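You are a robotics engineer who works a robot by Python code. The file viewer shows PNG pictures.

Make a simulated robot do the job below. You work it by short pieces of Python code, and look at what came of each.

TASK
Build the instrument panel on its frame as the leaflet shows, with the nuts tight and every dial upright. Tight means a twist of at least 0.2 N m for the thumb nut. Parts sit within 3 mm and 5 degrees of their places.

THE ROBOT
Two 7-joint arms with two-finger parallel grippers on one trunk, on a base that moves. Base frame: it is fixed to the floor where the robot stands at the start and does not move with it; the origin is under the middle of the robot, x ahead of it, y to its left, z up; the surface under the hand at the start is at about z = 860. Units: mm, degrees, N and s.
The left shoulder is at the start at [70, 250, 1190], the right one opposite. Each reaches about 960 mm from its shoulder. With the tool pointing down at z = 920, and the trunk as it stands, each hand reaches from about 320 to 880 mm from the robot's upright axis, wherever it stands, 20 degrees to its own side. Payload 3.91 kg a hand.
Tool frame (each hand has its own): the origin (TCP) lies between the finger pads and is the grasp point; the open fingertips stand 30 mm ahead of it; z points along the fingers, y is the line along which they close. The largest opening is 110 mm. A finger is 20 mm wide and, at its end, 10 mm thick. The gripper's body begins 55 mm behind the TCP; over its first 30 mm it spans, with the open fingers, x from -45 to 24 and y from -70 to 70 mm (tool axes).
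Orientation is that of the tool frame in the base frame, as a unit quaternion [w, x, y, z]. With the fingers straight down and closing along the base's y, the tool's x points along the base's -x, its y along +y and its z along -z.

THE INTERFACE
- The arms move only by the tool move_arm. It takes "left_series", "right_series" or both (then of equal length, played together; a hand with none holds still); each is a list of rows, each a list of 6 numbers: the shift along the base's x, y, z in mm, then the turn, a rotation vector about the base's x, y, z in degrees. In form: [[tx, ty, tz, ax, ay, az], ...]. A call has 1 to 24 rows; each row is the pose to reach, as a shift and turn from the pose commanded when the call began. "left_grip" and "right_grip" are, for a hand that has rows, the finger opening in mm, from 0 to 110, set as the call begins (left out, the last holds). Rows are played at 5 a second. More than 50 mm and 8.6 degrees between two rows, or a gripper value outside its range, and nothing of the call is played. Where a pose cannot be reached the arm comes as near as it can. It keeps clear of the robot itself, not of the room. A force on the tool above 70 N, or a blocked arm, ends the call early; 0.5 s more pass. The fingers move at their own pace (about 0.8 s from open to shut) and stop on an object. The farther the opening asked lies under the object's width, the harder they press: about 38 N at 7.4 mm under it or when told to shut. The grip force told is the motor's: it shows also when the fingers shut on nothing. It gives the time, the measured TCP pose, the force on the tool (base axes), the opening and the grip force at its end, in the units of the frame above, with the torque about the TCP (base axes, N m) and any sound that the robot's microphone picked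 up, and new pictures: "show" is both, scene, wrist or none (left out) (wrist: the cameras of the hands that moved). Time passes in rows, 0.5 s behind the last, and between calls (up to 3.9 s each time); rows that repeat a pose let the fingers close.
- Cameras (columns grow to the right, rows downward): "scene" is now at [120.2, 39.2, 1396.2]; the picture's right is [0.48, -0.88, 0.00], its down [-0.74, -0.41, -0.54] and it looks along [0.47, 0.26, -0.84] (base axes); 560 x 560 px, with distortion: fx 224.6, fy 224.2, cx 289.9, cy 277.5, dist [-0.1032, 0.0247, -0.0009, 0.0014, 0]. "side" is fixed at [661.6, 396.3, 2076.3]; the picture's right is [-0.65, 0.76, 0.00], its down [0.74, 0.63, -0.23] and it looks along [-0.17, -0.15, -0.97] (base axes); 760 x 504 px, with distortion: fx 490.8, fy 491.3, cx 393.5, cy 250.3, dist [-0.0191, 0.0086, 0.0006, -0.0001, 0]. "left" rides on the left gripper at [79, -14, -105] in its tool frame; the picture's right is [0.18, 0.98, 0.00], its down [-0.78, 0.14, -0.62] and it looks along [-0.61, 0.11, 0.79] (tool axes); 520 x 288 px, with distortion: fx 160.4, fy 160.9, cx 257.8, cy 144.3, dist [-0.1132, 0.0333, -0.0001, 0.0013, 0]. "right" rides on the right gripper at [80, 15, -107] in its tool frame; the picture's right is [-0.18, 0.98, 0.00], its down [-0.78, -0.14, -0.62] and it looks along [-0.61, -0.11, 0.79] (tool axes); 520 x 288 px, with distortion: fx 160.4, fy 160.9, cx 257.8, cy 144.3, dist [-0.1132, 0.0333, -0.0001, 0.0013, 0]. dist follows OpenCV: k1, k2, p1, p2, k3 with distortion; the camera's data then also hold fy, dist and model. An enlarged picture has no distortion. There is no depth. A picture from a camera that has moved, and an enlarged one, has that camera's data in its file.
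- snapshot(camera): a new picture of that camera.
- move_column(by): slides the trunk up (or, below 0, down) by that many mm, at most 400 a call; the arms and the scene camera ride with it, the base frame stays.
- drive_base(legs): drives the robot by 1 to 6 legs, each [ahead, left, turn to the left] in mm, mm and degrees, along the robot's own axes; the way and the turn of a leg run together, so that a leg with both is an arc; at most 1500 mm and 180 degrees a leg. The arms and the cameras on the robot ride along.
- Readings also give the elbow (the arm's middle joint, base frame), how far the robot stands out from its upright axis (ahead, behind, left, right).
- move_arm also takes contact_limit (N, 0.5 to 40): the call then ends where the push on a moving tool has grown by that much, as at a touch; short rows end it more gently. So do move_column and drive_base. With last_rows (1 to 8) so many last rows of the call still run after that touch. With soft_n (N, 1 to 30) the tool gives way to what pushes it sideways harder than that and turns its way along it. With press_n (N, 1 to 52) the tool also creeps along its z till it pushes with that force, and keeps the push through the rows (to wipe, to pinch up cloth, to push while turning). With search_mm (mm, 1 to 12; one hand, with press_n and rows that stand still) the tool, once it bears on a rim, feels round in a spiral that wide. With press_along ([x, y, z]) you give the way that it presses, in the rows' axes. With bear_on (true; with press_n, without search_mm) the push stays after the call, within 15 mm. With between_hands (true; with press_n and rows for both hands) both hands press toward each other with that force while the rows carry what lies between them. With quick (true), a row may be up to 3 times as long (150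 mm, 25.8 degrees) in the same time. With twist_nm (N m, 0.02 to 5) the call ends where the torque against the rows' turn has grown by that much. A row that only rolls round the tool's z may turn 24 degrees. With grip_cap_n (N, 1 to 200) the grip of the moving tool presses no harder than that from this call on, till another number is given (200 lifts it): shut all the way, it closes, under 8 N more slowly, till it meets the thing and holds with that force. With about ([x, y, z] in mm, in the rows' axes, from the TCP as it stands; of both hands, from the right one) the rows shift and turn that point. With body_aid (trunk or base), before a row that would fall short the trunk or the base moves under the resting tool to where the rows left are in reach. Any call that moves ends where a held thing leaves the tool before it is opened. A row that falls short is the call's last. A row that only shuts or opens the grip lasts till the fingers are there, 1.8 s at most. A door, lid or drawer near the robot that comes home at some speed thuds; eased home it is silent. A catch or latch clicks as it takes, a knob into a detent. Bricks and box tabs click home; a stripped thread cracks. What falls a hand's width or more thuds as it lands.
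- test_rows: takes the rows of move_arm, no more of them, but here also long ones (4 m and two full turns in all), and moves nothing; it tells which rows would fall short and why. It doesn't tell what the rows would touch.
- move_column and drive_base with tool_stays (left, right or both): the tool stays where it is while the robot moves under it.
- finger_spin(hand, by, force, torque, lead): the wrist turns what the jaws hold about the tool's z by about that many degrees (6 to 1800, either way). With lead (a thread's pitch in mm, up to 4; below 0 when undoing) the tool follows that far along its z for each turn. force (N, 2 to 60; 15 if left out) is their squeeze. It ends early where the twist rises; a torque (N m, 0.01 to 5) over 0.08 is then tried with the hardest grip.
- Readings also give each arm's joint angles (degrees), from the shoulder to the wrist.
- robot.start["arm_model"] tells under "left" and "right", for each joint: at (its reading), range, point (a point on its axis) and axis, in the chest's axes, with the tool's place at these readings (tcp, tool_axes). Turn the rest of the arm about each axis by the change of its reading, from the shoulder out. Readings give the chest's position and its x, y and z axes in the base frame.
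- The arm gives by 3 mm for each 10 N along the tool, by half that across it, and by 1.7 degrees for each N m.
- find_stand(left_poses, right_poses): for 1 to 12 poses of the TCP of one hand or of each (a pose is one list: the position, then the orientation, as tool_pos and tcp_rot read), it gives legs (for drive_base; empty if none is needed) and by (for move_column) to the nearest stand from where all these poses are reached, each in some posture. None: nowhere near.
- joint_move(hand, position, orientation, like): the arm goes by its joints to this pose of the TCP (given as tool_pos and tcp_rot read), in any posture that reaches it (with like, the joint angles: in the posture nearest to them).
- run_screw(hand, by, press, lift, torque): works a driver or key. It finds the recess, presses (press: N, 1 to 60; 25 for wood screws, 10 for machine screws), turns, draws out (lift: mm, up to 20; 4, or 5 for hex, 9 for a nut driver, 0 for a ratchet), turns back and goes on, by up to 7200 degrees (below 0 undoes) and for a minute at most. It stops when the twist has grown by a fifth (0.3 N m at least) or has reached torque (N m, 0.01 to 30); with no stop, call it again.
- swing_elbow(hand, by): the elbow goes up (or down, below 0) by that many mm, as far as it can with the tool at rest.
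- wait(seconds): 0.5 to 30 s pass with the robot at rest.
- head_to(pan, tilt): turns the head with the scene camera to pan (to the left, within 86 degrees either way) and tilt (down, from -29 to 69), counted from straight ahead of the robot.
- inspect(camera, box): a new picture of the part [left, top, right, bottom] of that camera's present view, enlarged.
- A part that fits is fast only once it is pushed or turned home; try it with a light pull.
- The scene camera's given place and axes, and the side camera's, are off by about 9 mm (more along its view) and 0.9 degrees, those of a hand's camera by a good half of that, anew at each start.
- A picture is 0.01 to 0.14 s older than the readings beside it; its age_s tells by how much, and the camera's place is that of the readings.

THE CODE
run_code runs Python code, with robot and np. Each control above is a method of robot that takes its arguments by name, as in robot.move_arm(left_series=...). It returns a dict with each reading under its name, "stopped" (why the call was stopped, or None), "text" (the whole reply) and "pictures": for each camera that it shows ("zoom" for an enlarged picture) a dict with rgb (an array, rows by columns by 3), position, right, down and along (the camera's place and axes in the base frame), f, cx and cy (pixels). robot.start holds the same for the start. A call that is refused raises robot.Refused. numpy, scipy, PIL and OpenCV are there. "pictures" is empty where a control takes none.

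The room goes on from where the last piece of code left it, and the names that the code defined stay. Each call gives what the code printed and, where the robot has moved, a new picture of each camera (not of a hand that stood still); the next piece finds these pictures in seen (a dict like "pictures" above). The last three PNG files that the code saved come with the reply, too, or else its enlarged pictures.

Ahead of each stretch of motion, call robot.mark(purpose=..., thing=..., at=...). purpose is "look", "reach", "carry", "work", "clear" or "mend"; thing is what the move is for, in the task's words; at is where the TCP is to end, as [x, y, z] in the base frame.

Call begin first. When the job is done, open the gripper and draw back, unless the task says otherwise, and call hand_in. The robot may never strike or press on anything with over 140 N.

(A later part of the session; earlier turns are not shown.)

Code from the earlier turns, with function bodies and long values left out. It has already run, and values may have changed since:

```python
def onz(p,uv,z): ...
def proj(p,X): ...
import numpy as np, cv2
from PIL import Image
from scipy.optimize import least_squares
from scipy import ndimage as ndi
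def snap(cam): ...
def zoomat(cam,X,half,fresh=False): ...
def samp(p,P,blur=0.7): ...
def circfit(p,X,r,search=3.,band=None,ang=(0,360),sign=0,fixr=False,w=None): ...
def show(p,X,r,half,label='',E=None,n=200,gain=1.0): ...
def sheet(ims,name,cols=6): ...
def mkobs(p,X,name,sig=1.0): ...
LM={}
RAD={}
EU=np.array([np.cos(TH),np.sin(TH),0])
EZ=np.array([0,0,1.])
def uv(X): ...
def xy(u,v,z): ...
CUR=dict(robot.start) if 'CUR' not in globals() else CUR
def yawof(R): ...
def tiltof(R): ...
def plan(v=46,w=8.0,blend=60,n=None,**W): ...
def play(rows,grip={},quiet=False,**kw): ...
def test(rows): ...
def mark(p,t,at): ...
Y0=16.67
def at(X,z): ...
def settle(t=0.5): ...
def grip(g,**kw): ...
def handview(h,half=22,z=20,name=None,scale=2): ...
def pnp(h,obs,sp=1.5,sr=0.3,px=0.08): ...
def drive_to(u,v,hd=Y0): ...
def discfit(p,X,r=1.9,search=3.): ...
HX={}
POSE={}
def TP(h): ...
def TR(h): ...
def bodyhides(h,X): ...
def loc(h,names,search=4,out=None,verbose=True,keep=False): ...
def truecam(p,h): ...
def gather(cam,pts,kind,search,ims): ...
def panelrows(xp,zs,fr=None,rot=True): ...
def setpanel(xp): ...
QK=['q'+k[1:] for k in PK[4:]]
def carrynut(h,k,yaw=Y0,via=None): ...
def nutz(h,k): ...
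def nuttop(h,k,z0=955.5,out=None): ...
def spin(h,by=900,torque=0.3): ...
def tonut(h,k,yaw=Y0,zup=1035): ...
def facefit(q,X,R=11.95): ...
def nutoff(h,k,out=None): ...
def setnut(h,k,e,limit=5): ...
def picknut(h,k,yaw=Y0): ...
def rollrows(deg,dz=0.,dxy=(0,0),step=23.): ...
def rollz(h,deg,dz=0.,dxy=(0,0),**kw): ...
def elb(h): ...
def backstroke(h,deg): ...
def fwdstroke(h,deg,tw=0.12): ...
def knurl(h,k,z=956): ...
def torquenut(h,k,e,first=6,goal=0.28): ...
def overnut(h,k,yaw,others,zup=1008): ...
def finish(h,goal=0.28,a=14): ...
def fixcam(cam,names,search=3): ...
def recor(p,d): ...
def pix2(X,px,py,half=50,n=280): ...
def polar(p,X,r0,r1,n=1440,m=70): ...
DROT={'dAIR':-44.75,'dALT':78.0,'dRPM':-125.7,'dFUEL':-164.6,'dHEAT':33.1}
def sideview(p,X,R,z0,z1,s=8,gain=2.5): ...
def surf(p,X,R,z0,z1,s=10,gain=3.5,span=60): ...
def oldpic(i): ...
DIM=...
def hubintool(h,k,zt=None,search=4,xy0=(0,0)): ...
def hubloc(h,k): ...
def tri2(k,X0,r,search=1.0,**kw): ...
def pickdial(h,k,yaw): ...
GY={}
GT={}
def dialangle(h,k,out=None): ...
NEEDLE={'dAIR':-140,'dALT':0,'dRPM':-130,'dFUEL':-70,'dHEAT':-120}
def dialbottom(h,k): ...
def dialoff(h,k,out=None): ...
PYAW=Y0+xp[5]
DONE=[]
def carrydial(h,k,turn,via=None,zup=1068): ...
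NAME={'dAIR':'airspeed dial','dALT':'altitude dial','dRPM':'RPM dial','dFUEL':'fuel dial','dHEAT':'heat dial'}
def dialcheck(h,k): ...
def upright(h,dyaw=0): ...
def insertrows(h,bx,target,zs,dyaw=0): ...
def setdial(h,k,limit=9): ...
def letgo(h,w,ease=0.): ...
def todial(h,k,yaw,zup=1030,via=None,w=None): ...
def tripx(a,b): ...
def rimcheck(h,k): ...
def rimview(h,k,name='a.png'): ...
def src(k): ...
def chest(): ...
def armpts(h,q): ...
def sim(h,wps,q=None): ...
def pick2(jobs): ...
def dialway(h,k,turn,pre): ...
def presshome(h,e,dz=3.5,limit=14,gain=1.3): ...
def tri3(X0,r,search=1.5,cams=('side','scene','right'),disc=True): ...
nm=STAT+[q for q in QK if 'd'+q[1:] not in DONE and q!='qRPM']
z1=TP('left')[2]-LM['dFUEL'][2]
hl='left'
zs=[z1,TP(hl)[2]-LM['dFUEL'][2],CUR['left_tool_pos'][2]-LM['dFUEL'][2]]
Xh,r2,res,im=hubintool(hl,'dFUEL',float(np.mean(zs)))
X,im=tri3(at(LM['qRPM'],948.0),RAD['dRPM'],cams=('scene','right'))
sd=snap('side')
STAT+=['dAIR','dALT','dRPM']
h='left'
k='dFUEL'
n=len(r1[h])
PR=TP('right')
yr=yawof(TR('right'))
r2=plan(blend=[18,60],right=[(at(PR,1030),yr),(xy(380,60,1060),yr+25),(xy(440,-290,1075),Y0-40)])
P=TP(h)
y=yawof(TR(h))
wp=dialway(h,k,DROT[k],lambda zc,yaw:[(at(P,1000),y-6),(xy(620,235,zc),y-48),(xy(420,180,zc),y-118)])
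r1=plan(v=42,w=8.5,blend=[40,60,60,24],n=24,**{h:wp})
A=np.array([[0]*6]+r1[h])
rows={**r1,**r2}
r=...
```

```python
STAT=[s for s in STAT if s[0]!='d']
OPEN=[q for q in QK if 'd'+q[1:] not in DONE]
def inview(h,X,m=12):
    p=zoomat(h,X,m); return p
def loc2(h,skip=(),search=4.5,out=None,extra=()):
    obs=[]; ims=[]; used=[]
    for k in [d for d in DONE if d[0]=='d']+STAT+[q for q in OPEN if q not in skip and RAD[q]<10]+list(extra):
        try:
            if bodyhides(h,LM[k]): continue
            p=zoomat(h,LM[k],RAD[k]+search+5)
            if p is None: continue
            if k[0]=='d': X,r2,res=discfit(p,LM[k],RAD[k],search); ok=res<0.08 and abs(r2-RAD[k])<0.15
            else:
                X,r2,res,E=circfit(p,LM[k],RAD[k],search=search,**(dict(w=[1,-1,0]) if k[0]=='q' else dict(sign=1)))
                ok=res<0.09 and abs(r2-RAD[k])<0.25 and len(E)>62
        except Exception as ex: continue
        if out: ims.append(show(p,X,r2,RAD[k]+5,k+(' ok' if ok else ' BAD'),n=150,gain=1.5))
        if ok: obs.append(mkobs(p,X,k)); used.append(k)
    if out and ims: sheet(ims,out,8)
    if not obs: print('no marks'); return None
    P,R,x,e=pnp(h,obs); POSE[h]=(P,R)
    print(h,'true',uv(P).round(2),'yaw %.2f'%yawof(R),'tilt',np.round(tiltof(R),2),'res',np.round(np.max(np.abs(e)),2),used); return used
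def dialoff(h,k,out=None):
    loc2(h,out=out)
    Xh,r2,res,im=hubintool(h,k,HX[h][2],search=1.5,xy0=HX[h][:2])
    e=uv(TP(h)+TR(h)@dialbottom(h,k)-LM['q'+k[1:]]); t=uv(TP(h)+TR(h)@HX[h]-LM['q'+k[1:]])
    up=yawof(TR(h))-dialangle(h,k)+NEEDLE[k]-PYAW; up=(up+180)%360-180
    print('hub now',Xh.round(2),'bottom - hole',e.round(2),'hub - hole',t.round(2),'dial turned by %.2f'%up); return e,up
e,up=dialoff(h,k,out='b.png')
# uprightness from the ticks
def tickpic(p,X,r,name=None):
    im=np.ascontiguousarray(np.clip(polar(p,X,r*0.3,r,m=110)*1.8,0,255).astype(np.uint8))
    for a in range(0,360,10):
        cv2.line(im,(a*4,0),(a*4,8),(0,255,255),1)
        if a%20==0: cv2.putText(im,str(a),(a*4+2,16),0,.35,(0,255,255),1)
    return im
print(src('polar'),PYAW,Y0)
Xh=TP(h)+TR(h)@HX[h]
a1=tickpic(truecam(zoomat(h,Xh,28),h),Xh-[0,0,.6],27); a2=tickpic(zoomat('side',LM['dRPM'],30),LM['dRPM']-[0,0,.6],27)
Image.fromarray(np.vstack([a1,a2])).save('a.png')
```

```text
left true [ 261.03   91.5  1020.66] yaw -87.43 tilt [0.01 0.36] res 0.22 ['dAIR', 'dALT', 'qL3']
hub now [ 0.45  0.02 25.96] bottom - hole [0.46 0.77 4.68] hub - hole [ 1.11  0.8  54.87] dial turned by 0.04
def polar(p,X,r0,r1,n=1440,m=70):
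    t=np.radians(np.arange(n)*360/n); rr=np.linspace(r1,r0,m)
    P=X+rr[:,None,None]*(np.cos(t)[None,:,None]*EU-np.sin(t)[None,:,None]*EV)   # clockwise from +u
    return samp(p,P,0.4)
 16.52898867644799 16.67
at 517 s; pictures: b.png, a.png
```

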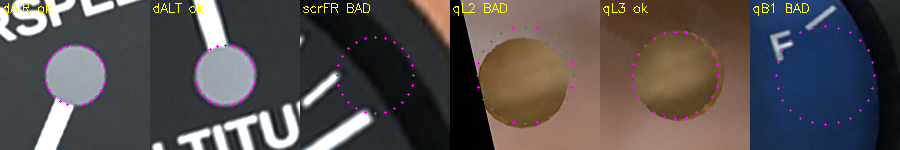

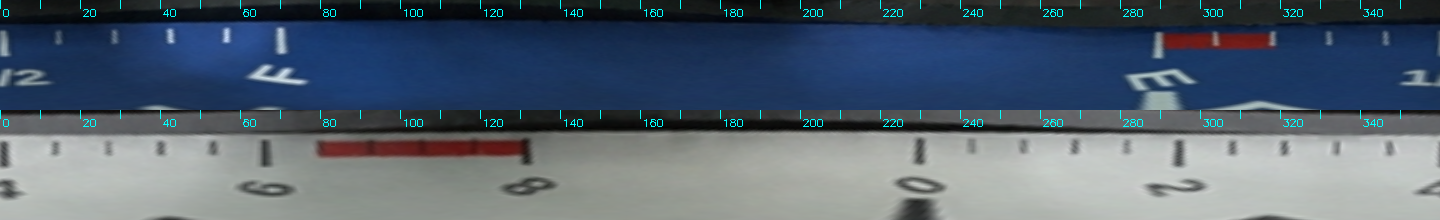

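```python
for kk in('dRPM','dFUEL','dHEAT'): DIM[kk]['H']=42.5
e,up=setdial(h,k,limit=9)
```

```text
left joints allow a turn about the tool's z of: [180.0, -160.0] | heard: snap
left uvz [258.06  89.15 974.27] yaw -87.97 tilt [ 0.15 -0.25] F [-0.9, -2.7, 7.2] T [0.0, 0.07, -0.03] w 56.6 gf 37.0 q [82, 13, -94, 130, 80, -91, 13] elb z 1161.5
left true [259.78  90.32 975.09] yaw -87.61 tilt [ 0.39 -0.01] res 0.32 ['dAIR', 'dALT', 'qL3']
hub now [ 0.44  0.03 25.96] bottom - hole [ -0.17  -0.07 -40.89] hub - hole [ 0.07 -0.27  9.31] dial turned by -0.39
at 520 s; pictures: scene, left, side, 2073_zoom.png, 2074_zoom.png, 2075_zoom.png
```

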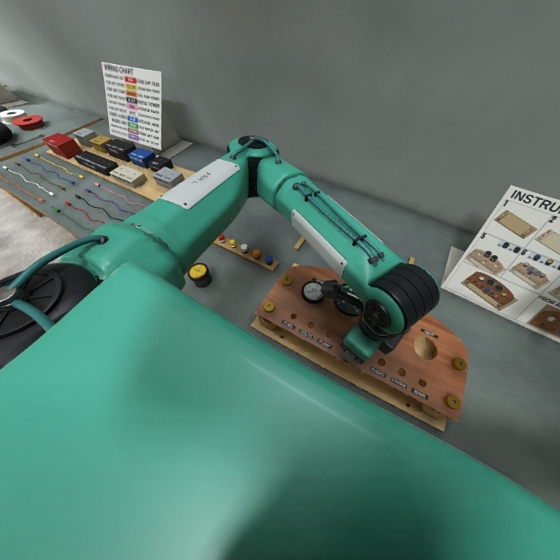

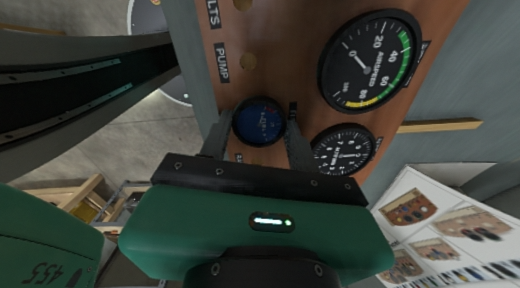

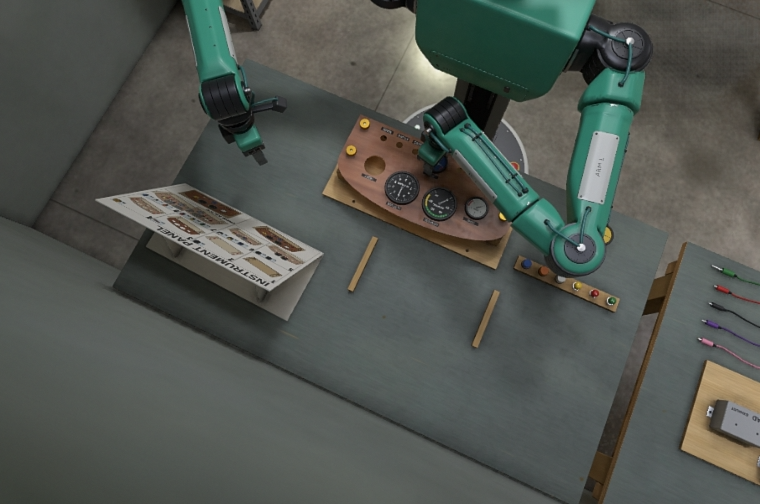

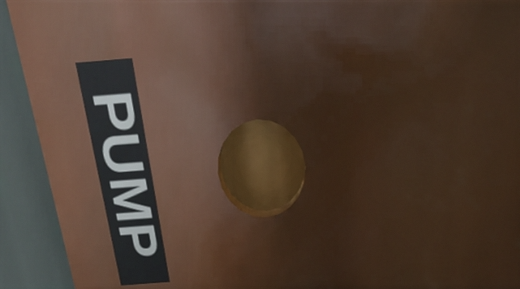

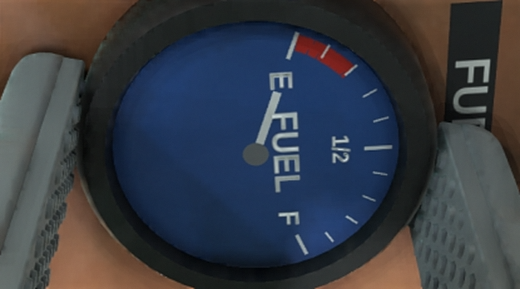

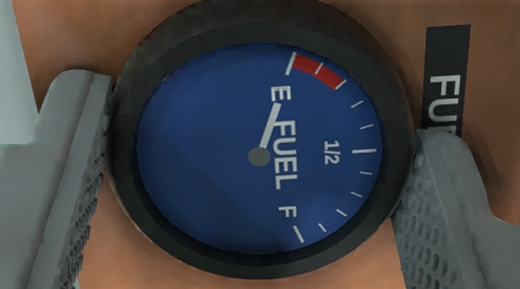

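```python
DONE.append('dFUEL'); LM['dFUEL']=at(LM['qFUEL'],948.05); OPEN=[q for q in QK if 'd'+q[1:] not in DONE]
mark('clear','fuel dial',at(TP(h),1020)); letgo(h,72,ease=2.2)
P=TP(h); y=yawof(TR(h)); yH=Y0-93; XH=LM['dHEAT']
rows=plan(blend=[20,70,35],**{h:[(at(P,1022),y),(xy(350,300,1022),y+5),(at(XH+EU*85,1005),yH),(at(XH+EU*85,967),yH)]}); test(rows)
mark('reach','heat dial',at(XH,934.7))
r=play(rows)
x_,y_,_=CUR['robot x, y, heading']; b=uv(np.array([x_,y_,0]))
r=drive_to(b[0]-85,b[1],16.5); r=settle(); print(elb(h)); print(hubloc(h,'dHEAT'))
handview(h,50,55,'a.png',1.3)
```

```text
left joints allow a turn about the tool's z of: [180.0, -160.0]
left uvz [259.04  91.16 973.09] yaw -87.95 tilt [-0.23 -0.54] F [-0.5, 0.1, -0.8] T [0.03, -0.04, 0.01] w 71.5 gf 0.1 q [82, 13, -94, 131, 80, -91, 13] elb z 1162.8
every row is in reach
left joints allow a turn about the tool's z of: [120.0, -220.0]
left uvz [335.2  539.87 967.86] yaw -76.38 tilt [0.03 0.19] F [0.2, -0.4, 0.2] T [0.03, 0.01, 0.0] w 71.5 gf 0.0 q [75, 90, -86, 129, 83, -82, -53] elb z 1216.5
base uv [-138.1  108.8] 16.6
[ -46.  760. 1217.]
hub r 2.08 res 0.02 tcp - hub [ 0.73  0.02 58.56] yaw -76.27
True
at 528 s; pictures: scene, right, left, side, a.png
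```

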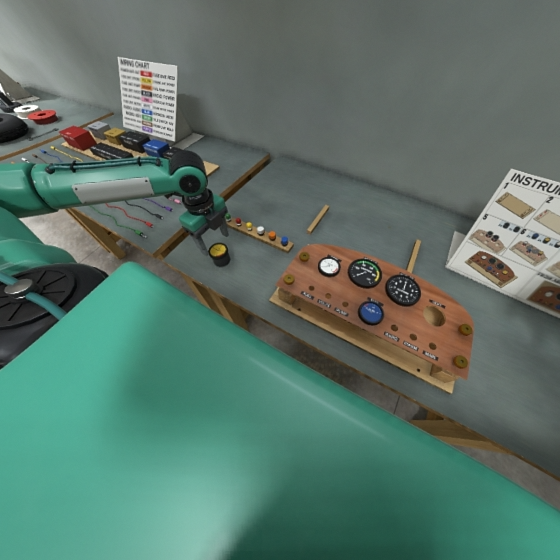

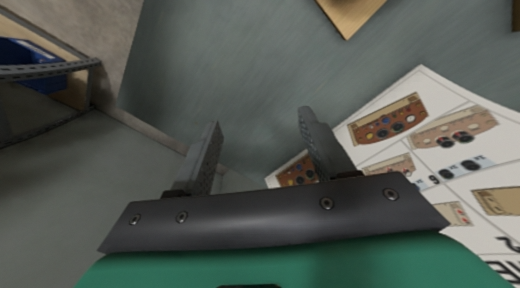

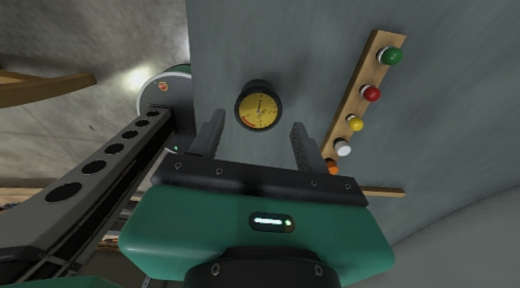

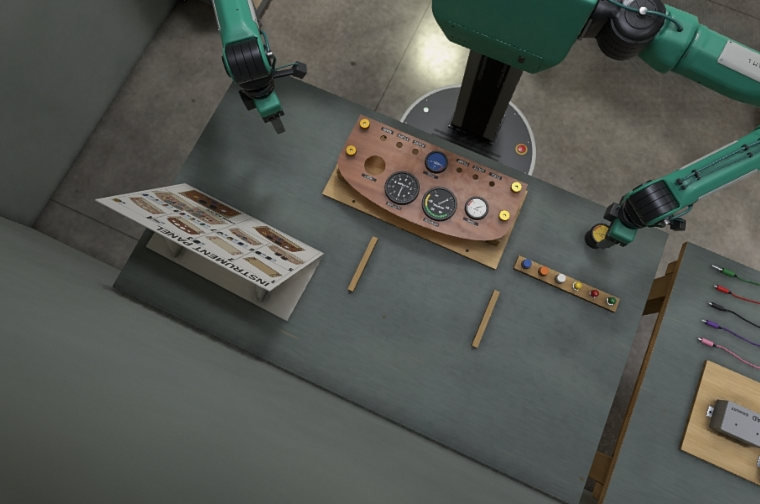

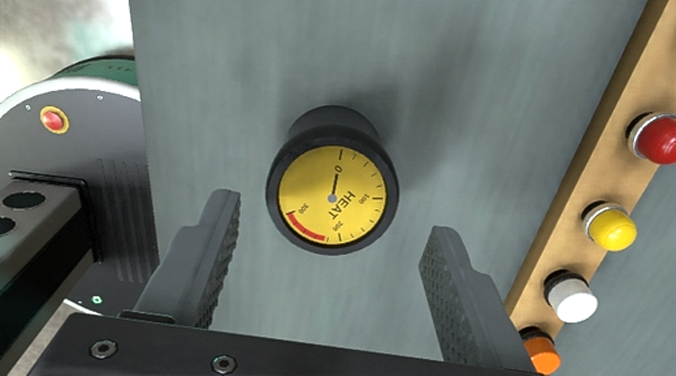

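```python
k='dHEAT'
print(pick2({'left':('dHEAT',yH)}))
dsc=fixcam('scene',['scrNL','scrNR','tFR','tNR','tNL','tFL','qL1','qL2','qL3','qB1','qB2','qB3'],search=5)
PARTS={'blue':399,'orange':444,'white':489,'yellow':534,'red':579,'green':624}
Z={}
for c,v in PARTS.items():
    X=xy(393,v,890); Z[c]={}
    for cam in('side','scene','left'):
        p=zoomat(cam,X,24)
        if p is None: continue
        if cam=='scene': p=recor(p,dsc)
        if cam=='left': p=truecam(p,'left')
        Z[c][cam]=p
def crop(p,X,half,n=230,gain=1.5):
    u=proj(p,X)[0]; s=half*p['f']/np.dot(X-p['position'],p['along'])
    M=np.array([[2*s/n,0,u[0]-s],[0,2*s/n,u[1]-s]],np.float32)
    return np.clip(cv2.warpAffine(p['rgb'],M,(n,n),flags=cv2.INTER_CUBIC|cv2.WARP_INVERSE_MAP)*gain,0,255).astype(np.uint8)
sheet([crop(Z[c][cam],xy(393,PARTS[c],890),24) if cam in Z[c] else np.zeros((230,230,3),np.uint8) for cam in('side','scene','left') for c in PARTS],'a.png',6)
```

```text
left joints allow a turn about the tool's z of: [110.0, -220.0]
left uvz [247.87 541.24 935.83] yaw -76.32 tilt [0.04 0.21] F [-0.6, 0.8, -0.2] T [-0.01, 0.02, 0.01] w 75.7 gf 0.0 q [71, 89, -88, 128, 79, -78, -52] elb z 1209.6
hub r 2.09 res 0.02 tcp - hub [-0.65  0.89 26.77] yaw -76.26
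left joints allow a turn about the tool's z of: [110.0, -220.0]
left uvz [247.82 540.65 935.93] yaw -76.50 tilt [-0.11  0.02] F [0.8, 0.6, 1.8] T [-0.06, -0.08, 0.02] w 56.4 gf 37.6 q [71, 89, -88, 128, 80, -77, -53] elb z 1212.1
left [26.77 27.23 26.7  26.  ]
hub in tool [-0.21  0.04 26.68] 2.074 0.02
would be turned by 0.8208158058668005
True
scene fix [-0.69 -0.23  0.14 -0.01  0.06 -0.01] 10 0.028
at 530 s; pictures: scene, left, side, a.png
```

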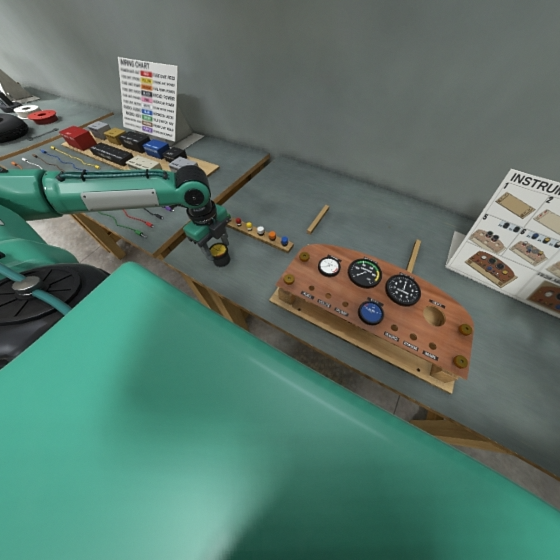

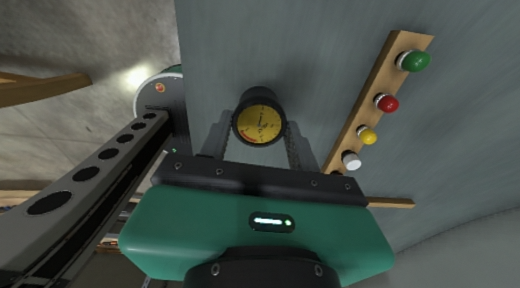

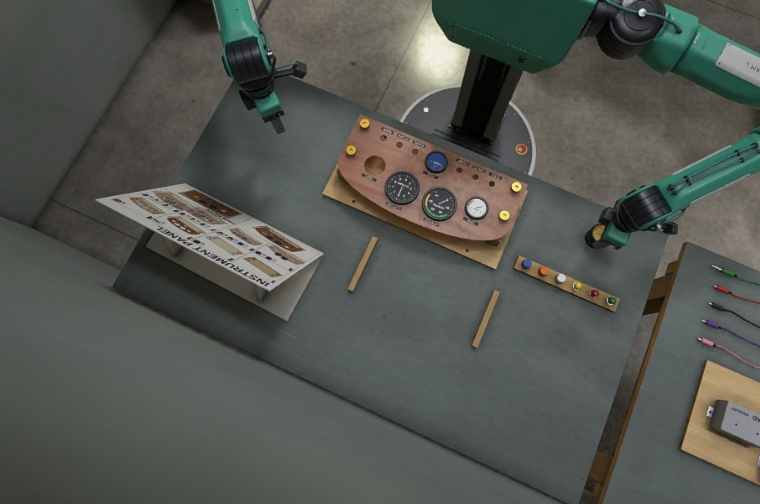

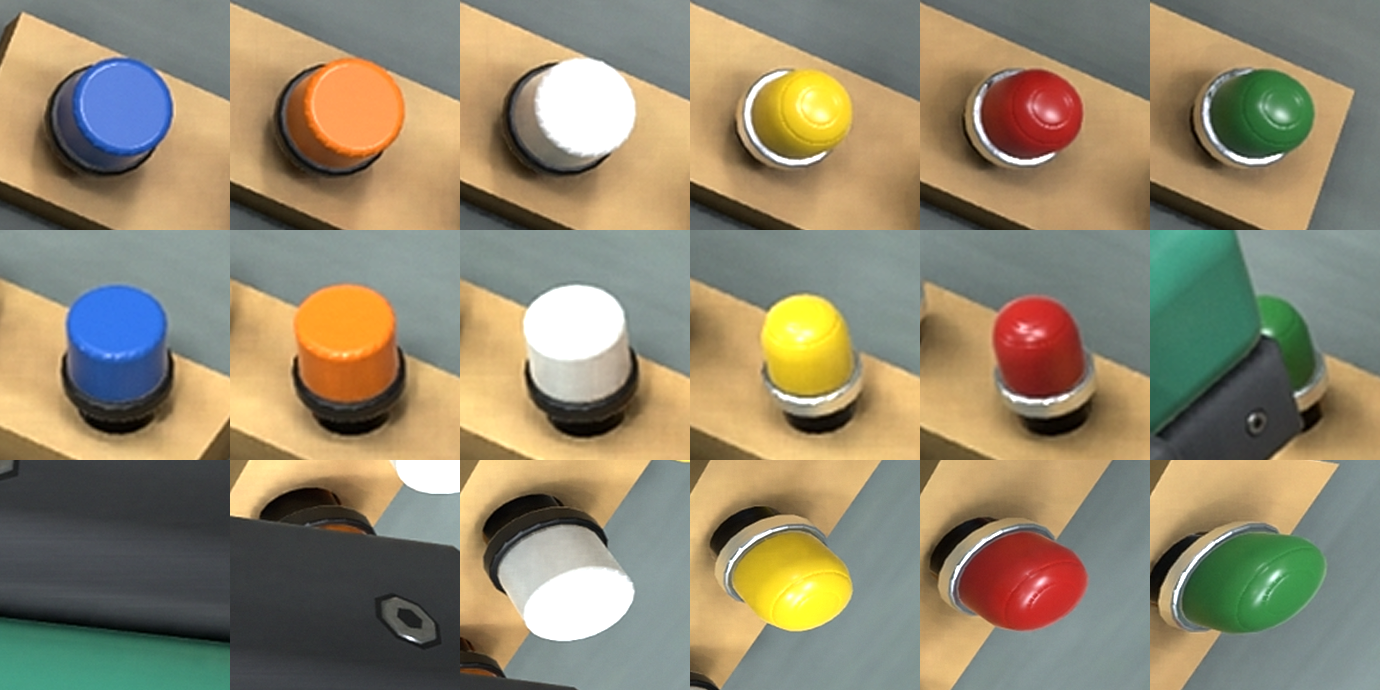

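```python
P=TP(h); y=yawof(TR(h))
wp=dialway(h,k,DROT[k],lambda zc,yaw:[(at(P,zc),y+3),(xy(310,350,zc),y+13)])
rows=plan(v=42,blend=[60,80,24],**{h:wp}); test(rows)
for b in rows[h]: print(uv(P+b[:3]).round(0),round(b[5]),end='; ')
mark('carry',NAME[k],at(LM['qHEAT'],974))
r=play(rows); r=settle(); print(elb(h))
e,up=dialoff(h,k,out='b.png'); rimview(h,k)
Xh=TP(h)+TR(h)@HX[h]; Image.fromarray(tickpic(truecam(zoomat(h,Xh,28),h),Xh-[0,0,.6],27)).save('c.png')
```

```text
every row is in reach
[248. 541. 949.] 0; [248. 541. 978.] 1; [ 248.  539. 1018.] 2; [ 255.  519. 1051.] 4; [ 267.  483. 1060.] 6; [ 279.  444. 1060.] 8; [ 291.  406. 1060.] 10; [ 301.  367. 1060.] 12; [ 308.  328. 1060.] 14; [ 313.  288. 1060.] 16; [ 315.  248. 1060.] 18; [ 317.  208. 1060.] 20; [ 319.  168. 1060.] 22; [ 321.  128. 1060.] 24; [ 323.   88. 1060.] 26; [ 325.   47. 1060.] 28; [ 327.    7. 1060.] 30; [ 329.  -33. 1058.] 32; [ 329.  -46. 1038.] 33; [ 329.  -46. 1025.] 33; [ 329.  -46. 1022.] 33; left joints allow a turn about the tool's z of: [200.0, -140.0]
left uvz [ 329.47  -46.17 1021.16] yaw -43.66 tilt [-0.12  0.03] F [0.6, 0.5, -2.1] T [0.02, -0.03, 0.04] w 56.4 gf 37.9 q [85, -2, -86, 92, 85, -94, 34] elb z 1189.4
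[ 331.  326. 1189.]
left true [ 329.53  -45.   1020.85] yaw -43.72 tilt [-0.15  0.09] res 0.03 ['dALT', 'qB1', 'qB2', 'qB3']
hub now [-0.21  0.03 26.68] bottom - hole [-0.07  0.84  4.17] hub - hole [ 0.06  0.84 54.37] dial turned by 0.50
at 536 s; pictures: scene, left, side, b.png, a.png, c.png
```

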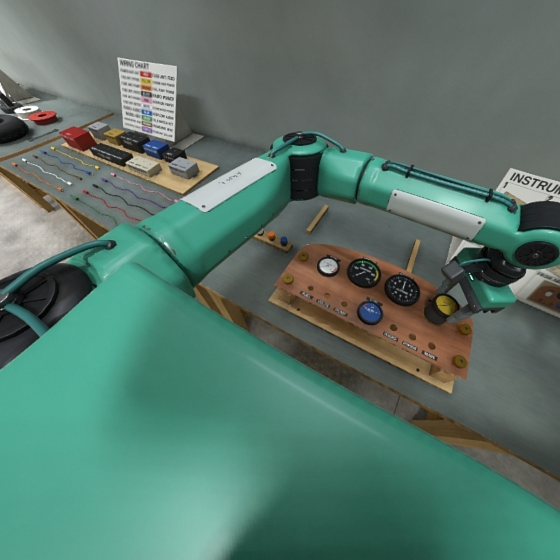

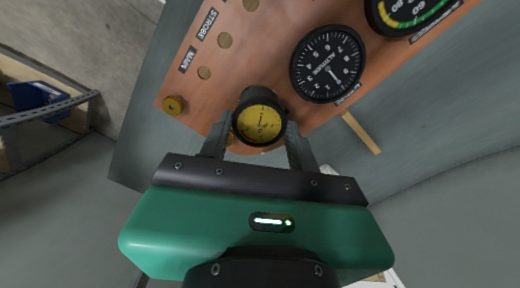

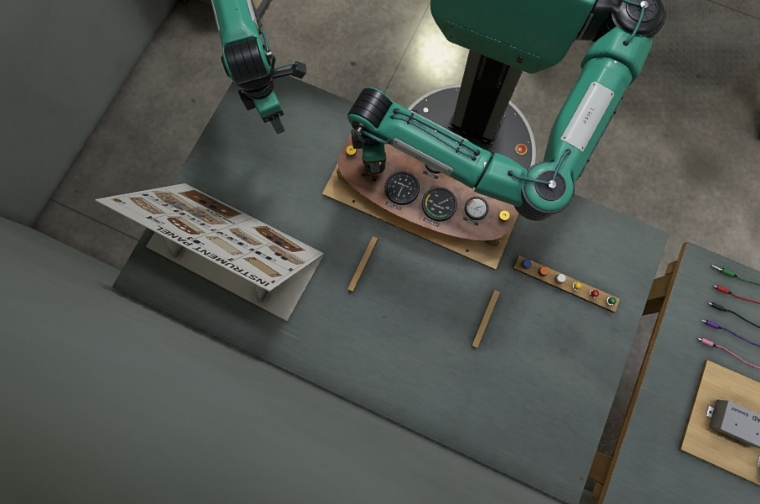

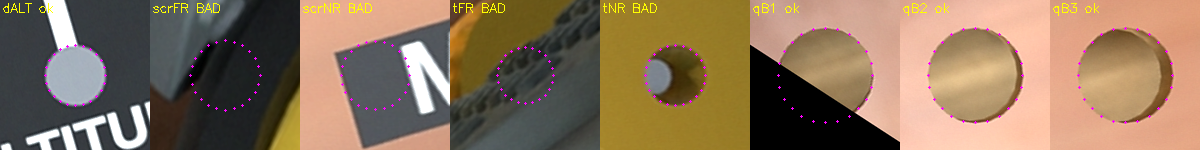

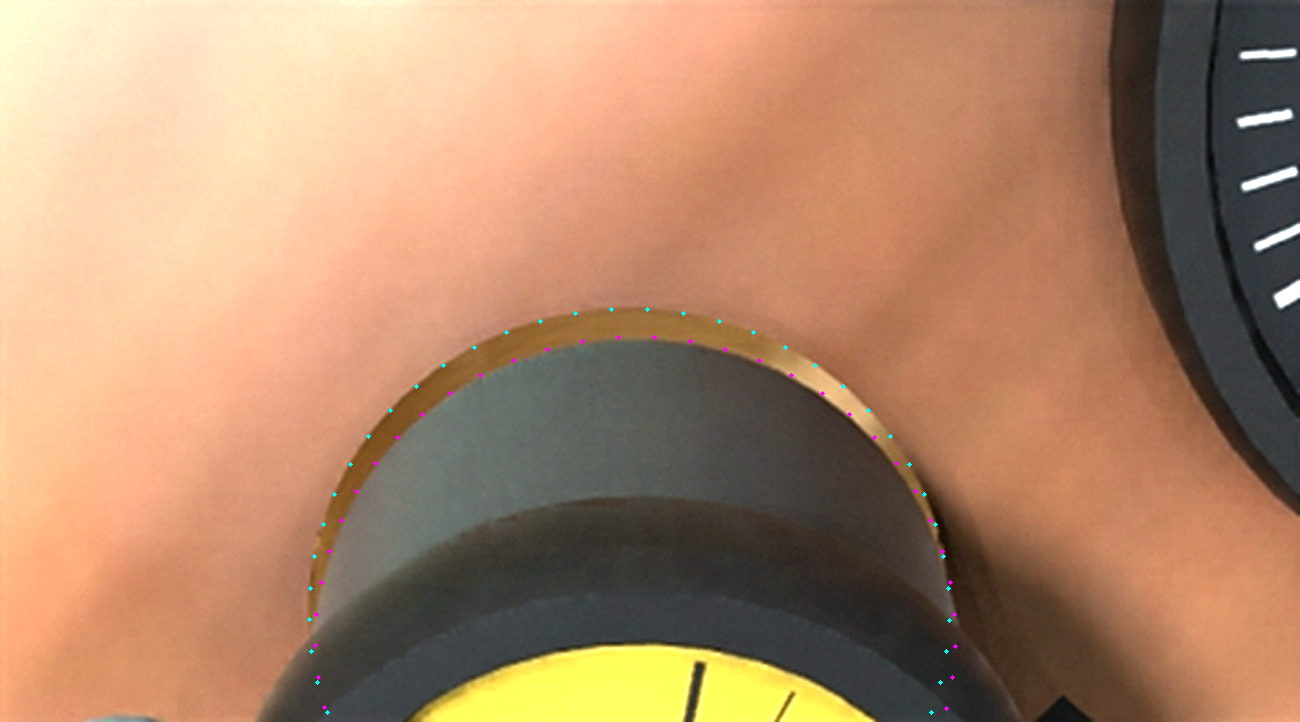

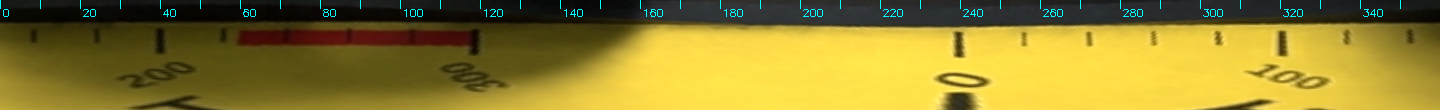

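```python
e,up=setdial(h,k,limit=9)
```

```text
STOPPED: stopped in row 17 (left hand): the force on the tool changed by as much as was asked; the commanded pose now lies on the row's line, as far along as the tool got
left joints allow a turn about the tool's z of: [200.0, -150.0] | heard: snap | stopped in row 17 (left hand): the force on the tool changed by as much as was asked; the commanded pose now lies on the row's line, as far along as the tool got
left uvz [329.88 -46.66 975.9 ] yaw -43.73 tilt [-0.11 -0.02] F [-1.8, 0.1, 0.3] T [0.03, -0.03, 0.03] w 56.4 gf 38.1 q [82, -2, -89, 92, 82, -91, 33] elb z 1163.5
left true [329.09 -45.35 975.68] yaw -43.72 tilt [-0.1  0.1] res 0.01 ['dALT', 'qB2', 'qB3']
hub now [-0.22  0.03 26.68] bottom - hole [ -0.49   0.54 -41.  ] hub - hole [-0.37  0.51  9.2 ] dial turned by 0.25
at 540 s; pictures: scene, left, side, 2154_zoom.png, 2155_zoom.png, 2156_zoom.png
```

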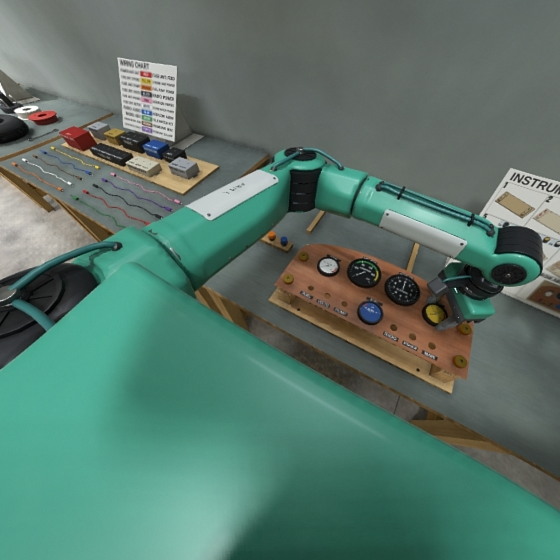

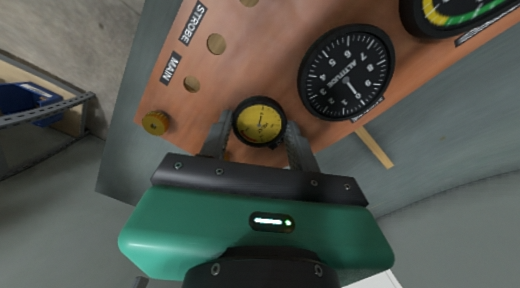

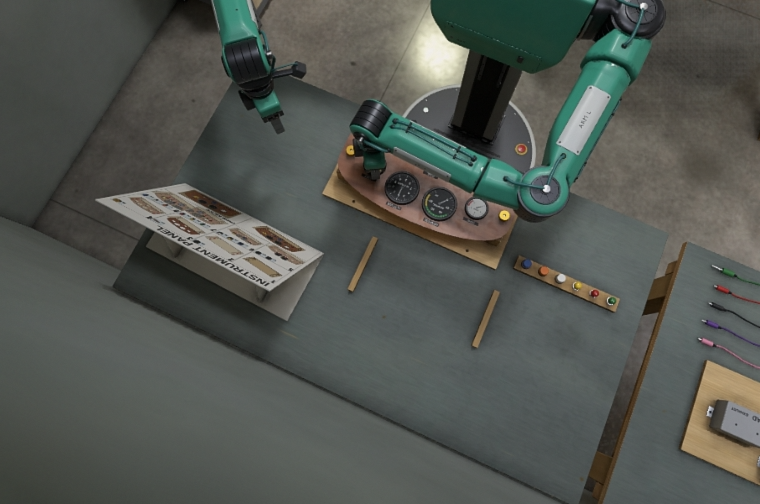

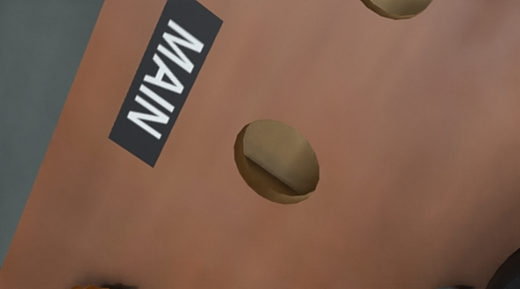

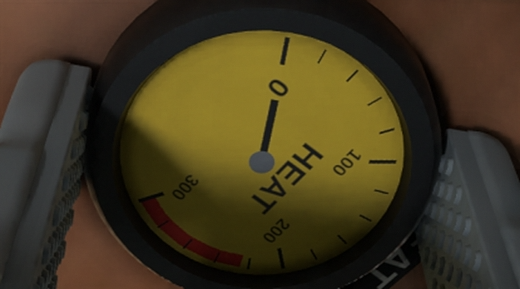

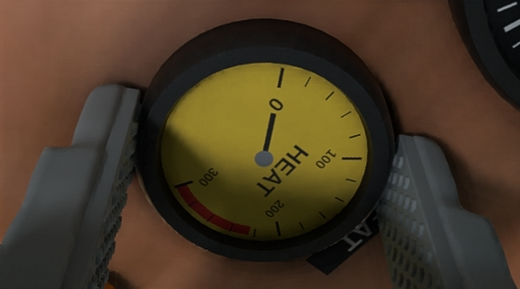

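```python
DONE.append('dHEAT'); LM['dHEAT']=at(LM['qHEAT'],948.05); OPEN=[q for q in QK if 'd'+q[1:] not in DONE]
def profile(p,X,z0=865,z1=912,R=16,s=8,gain=1.5,rings=()):
    """the vertical plane through the axis, facing the camera"""
    d=at(p['position']-X,0); d/=np.linalg.norm(d); lat=np.cross(EZ,d)
    zz=np.arange(z1,z0,-1/s); ll=np.arange(-R,R,1/s)
    P=at(X,0)+zz[:,None,None]*EZ+ll[None,:,None]*lat
    return np.ascontiguousarray((samp(p,P,0.5)*gain).clip(0,255).astype(np.uint8))
def azedges(p,X,R,z0,z1,band=3.0):
    d=at(X-p['position'],0); L=np.linalg.norm(d); d/=L; lat=np.cross(EZ,d)
    ll=np.arange(-R-band,R+band,0.04); zz=np.linspace(z0,z1,15)
    v=samp(p,at(X,0)+zz[:,None,None]*EZ+ll[None,:,None]*lat,0.5).mean(0)
    g=np.linalg.norm(ndi.gaussian_filter1d(v,4,axis=0,order=1),axis=1)
    out=[]
    for sg in(-1,1):
        m=np.abs(ll-sg*R)<band; i=np.argmax(g*m); w=g[max(i-10,0):i+11]**2; out.append((ll[max(i-10,0):i+11]*w).sum()/w.sum())
    return (out[0]+out[1])/2,(out[1]-out[0])/2,lat
def axisfit(ps,X,R,z0,z1,band=3.0,verbose=True):
    for it in range(3):
        A=[];b=[];rs=[]
        for p in ps:
            c,r_,lat=azedges(p,X,R,z0,z1,band if it==0 else 1.0); A.append(lat[:2]); b.append(c); rs.append(r_)
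        dx=np.linalg.lstsq(np.array(A),np.array(b),rcond=None)[0]; X=X+np.r_[dx,0]
    if verbose: print(uv(X)[:2].round(2),'r',np.round(rs,2),'res',np.round(np.array(b)-np.array(A)@dx,2))
    return X
PX={}
for c,v in PARTS.items():
    cams=[cam for cam in('side','scene','left') if cam in Z[c] and not (cam=='left' and c in('blue','orange')) and not (cam=='scene' and c=='green')]
    print(c,cams,end=' ')
    btn=c in('blue','orange','white')
    PX[c]=axisfit([Z[c][cam] for cam in cams],xy(393,v,890),10 if btn else 8.8,*( (893,897) if btn else (891,895)),band=2.2)
ims=[]
for c,cam in(('blue','scene'),('white','scene'),('white','left'),('yellow','scene'),('yellow','left'),('red','left')):
    im=profile(Z[c][cam],PX[c],z0=858,z1=920,s=7)
    for z in range(860,920,5): cv2.line(im,(106,int((920-z)*7)),(118,int((920-z)*7)),(255,0,255),1); cv2.putText(im,str(z),(0,int((920-z)*7)+4),0,.4,(255,0,255),1)
    ims.append(im)
Image.fromarray(np.hstack(ims)).save('a.png')
for c,cam in(('blue','scene'),('white','scene'),('white','left'),('yellow','scene'),('yellow','left'),('red','left'),('red','side')):
    d=Z[c][cam]['position']-PX[c]; print(c,cam,'cot el',round(np.linalg.norm(d[:2])/d[2],3))
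```

```text
blue ['side', 'scene'] [392.84 398.45] r [ 9.16 10.38] res [-0. -0.]
orange ['side', 'scene'] [392.8  443.56] r [10.28 10.34] res [ 0. -0.]
white ['side', 'scene', 'left'] [392.18 487.73] r [10.04 10.19  9.85] res [-0.66 -0.02 -0.65]
yellow ['side', 'scene', 'left'] [392.31 532.78] r [8.67 8.74 8.55] res [-0.8   0.18 -0.83]
red ['side', 'scene', 'left'] [392.71 577.54] r [8.75 8.73 8.55] res [-0.67  0.37 -0.75]
green ['side', 'left'] [393.99 622.06] r [8.74 8.34] res [0. 0.]
blue scene cot el 0.908
white scene cot el 1.007
white left cot el 1.284
yellow scene cot el 1.065
yellow left cot el 1.121
red left cot el 1.012
red side cot el 0.44
at 540 s; pictures: a.png
```

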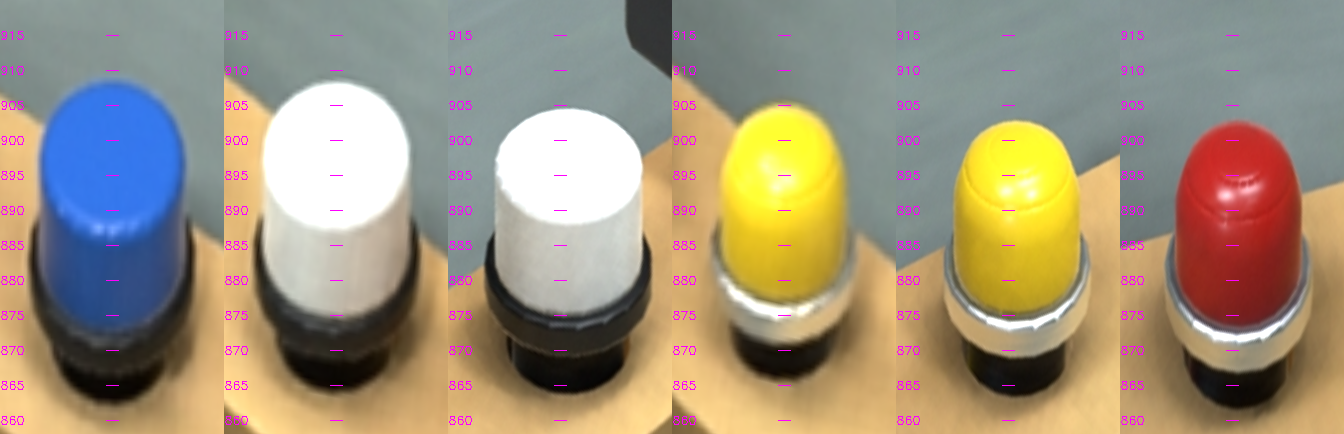

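```python
def un(a): return a/np.linalg.norm(a,axis=-1,keepdims=True)
def silpts(cam,C,rc,f,phis):
    d=un(C-cam); up=un(EZ-(EZ@d)*d); lat=np.cross(d,up); ph=np.radians(phis)
    n=np.cos(ph)[:,None]*up+np.sin(ph)[:,None]*lat
    for _ in range(3):
        X=C+rc*un(n*[1,1,0])+f*n; dd=un(X-cam); n=un(n-(n*dd).sum(1)[:,None]*dd)
    return X,n
def siledge(p,C,rc,f,phis,band):
    X,n=silpts(p['position'],C,rc,f,phis); ll=np.arange(-band-0.6,band+0.6,0.04)
    v=samp(p,X[:,None,:]+ll[None,:,None]*n[:,None,:],0.5)
    v=ndi.uniform_filter1d(v,3,axis=0,mode='nearest')
    g=np.linalg.norm(ndi.gaussian_filter1d(v,3.5,axis=1,order=1),axis=2); g2=g*(np.abs(ll)<=band)
    i=g2.argmax(1); off=np.array([(ll[max(j-6,0):j+7]*gg[max(j-6,0):j+7]**3).sum()/((gg[max(j-6,0):j+7]**3).sum()+1e-9) for j,gg in zip(i,g)])
    return X+off[:,None]*n,n
PHI=np.arange(-90,90.1,4)
def silres(cam,E,C,rc,f,phis):
    X,n=silpts(cam,C,rc,f,phis); return ((E-X)*n).sum(1)
SHP={'btn':dict(R=10.3,f=1.2,top=898.0),'lamp':dict(R=8.7,f=6.0,top=899.5)}
KIND={c:('btn' if c in('blue','orange','white') else 'lamp') for c in PARTS}
PX={c:xy(392.8,398.5+45.05*i,0) for i,c in enumerate(PARTS)}
for kind in('btn','lamp'):
    cs_=[c for c in PARTS if KIND[c]==kind]; S=SHP[kind]
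    for band in(2.0,1.0,0.6):
        D_=[(j,Z[c][cam]['position'],siledge(Z[c][cam],at(PX[c],S['top']-S['f']),S['R']-S['f'],S['f'],PHI,band)[0]) for j,c in enumerate(cs_) for cam in('side','scene') if not(c=='green' and cam=='scene')]
        fun=lambda x:np.concatenate([silres(cm,E,np.r_[x[3+2*j:5+2*j],x[2]-x[1]],x[0]-x[1],x[1],PHI) for j,cm,E in D_])
        s=least_squares(fun,np.r_[S['R'],S['f'],S['top'],np.concatenate([PX[c][:2] for c in cs_])],loss='soft_l1',f_scale=0.08)
        S.update(R=s.x[0],f=s.x[1],top=s.x[2])
        for j,c in enumerate(cs_): PX[c]=np.r_[s.x[3+2*j:5+2*j],0]
    print(kind,{a:round(b,2) for a,b in S.items()},[uv(PX[c])[:2].round(2) for c in cs_],'res',np.median(np.abs(fun(s.x))).round(3))
def silshow(p,C,rc,f,half=16,n=220,label=''):
    im=np.ascontiguousarray(crop(p,C,half,n)); u0=proj(p,C)[0]; s=half*p['f']/np.dot(C-p['position'],p['along'])
    for X in silpts(p['position'],C,rc,f,PHI[::3])[0]:
        u=(proj(p,X)[0]-u0+s)*n/(2*s); cv2.circle(im,(int(round(u[0])),int(round(u[1]))),1,(255,0,255),-1)
    cv2.putText(im,label,(2,12),0,0.45,(255,255,0),1); return im
sheet([silshow(Z[c][cam],at(PX[c],SHP[KIND[c]]['top']-SHP[KIND[c]]['f']),SHP[KIND[c]]['R']-SHP[KIND[c]]['f'],SHP[KIND[c]]['f']) for cam in('side','scene') for c in PARTS],'a.png',6)
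```

```text
btn {'R': np.float64(10.48), 'f': np.float64(1.55), 'top': np.float64(898.19)} [array([392.82, 398.5 ]), array([392.74, 443.63]), array([392.73, 488.31])] res 0.043
lamp {'R': np.float64(8.83), 'f': np.float64(9.02), 'top': np.float64(900.98)} [array([392.91, 533.54]), array([392.8 , 578.34]), array([392.78, 623.47])] res 0.08
at 540 s; pictures: a.png
```

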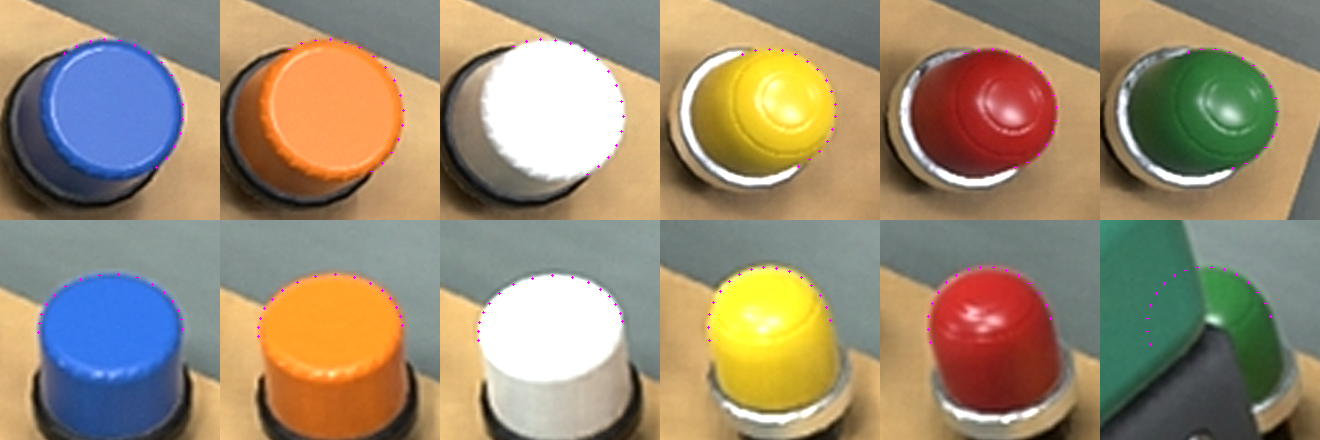

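```python
SHP['lamp'].update(R=8.83,f=8.8,top=900.9)
for i,c in enumerate(PARTS): PX[c]=xy(392.8,398.5+45*i,0)
HOLE={'red':'qL1','yellow':'qL2','green':'qL3','blue':'qB1','white':'qB2','orange':'qB3'}
PN={c:c+(' button' if KIND[c]=='btn' else ' lamp') for c in PARTS}
def cen(c): S=SHP[KIND[c]]; return PX[c]+[0,0,S['top']-S['f']]
def silfit(p,C,kind,search=3.0,phis=PHI):
    S=SHP[kind]; rc,f=S['R']-S['f'],S['f']; cam=p['position']; d=un(C-cam); up=un(EZ-(EZ@d)*d); lat=np.cross(d,up)
    for band in(search,max(search/2,1.0),0.8,0.5):
        E,n=siledge(p,C,rc,f,phis,band)
        fun=lambda x:silres(cam,E,C+x[0]*up+x[1]*lat,rc,f,phis)
        s=least_squares(fun,[0,0],loss='cauchy',f_scale=0.1+band*0.05); C=C+s.x[0]*up+s.x[1]*lat
    res=silres(cam,E,C,rc,f,phis); return C,np.median(np.abs(res)),np.median(res)
INSTRIP=list(PARTS); SHOLES=[]
def locstrip(h,skip=(),out=None,search=3.5):
    obs=[]; used=[]; ims=[]
    for c in INSTRIP:
        if c in skip: continue
        k='c_'+c; LM[k]=cen(c); S=SHP[KIND[c]]
        p=zoomat(h,LM[k],17)
        if p is None: continue
        C,res,bias=silfit(p,LM[k],KIND[c],search); ok=res<0.13
        ims.append(silshow(p,C,S['R']-S['f'],S['f'],n=190,label='%s %.2f %.2f'%(c,res,bias)))
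        if ok: obs.append(mkobs(p,C,k)); used.append(c)
    for k in ['scrFL']+SHOLES:
        p=zoomat(h,LM[k],RAD[k]+8)
        if p is None: continue
        X,r2,res,E=circfit(p,LM[k],RAD[k],search=search+1,sign=1); ok=res<0.1 and abs(r2-RAD[k])<0.25 and len(E)>62
        ims.append(show(p,X,r2,RAD[k]+5,'%s %.2f %.2f'%(k,res,r2),n=190,gain=1.5))
        if ok: obs.append(mkobs(p,X,k)); used.append(k)
    if out: sheet(ims,out,7)
    P,R,x,e=pnp(h,obs); POSE[h]=(P,R)
    print(h,'true',uv(P).round(2),'yaw %.2f'%yawof(R),'tilt',np.round(tiltof(R),2),'res',np.round(np.max(np.abs(e)),2),used); return used
c='red'; ZG=918.0
mark('clear','heat dial',at(TP(h),1025)); r=grip({h:68})
P=TP(h); y=yawof(TR(h))
rows=plan(blend=[20,40],**{h:[(at(P,1025),y),(at(PX[c],1003),Y0),(at(PX[c],950),Y0)]}); test(rows)
mark('reach',PN[c],at(PX[c],ZG)); r=play(rows); r=settle()
locstrip(h,out='a.png')
```

```text
left joints allow a turn about the tool's z of: [200.0, -150.0]
left uvz [329.6  -46.46 975.62] yaw -43.66 tilt [ 0.02 -0.03] F [-0.4, 0.1, 0.3] T [0.0, -0.03, 0.02] w 67.4 gf 0.0 q [82, -2, -89, 92, 82, -91, 33] elb z 1161.2
every row is in reach
left joints allow a turn about the tool's z of: [200.0, -140.0]
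left uvz [393.11 578.84 948.39] yaw 16.65 tilt [-0.14 -0.14] F [0.3, -0.8, -0.6] T [0.01, 0.0, -0.03] w 67.4 gf 0.1 q [71, 74, -79, 103, 84, -84, 29] elb z 1181.2
left true [392.66 578.14 949.2 ] yaw 16.58 tilt [-0.28 -0.18] res 0.07 ['blue', 'orange', 'white', 'red']
at 545 s; pictures: scene, left, side, a.png
```

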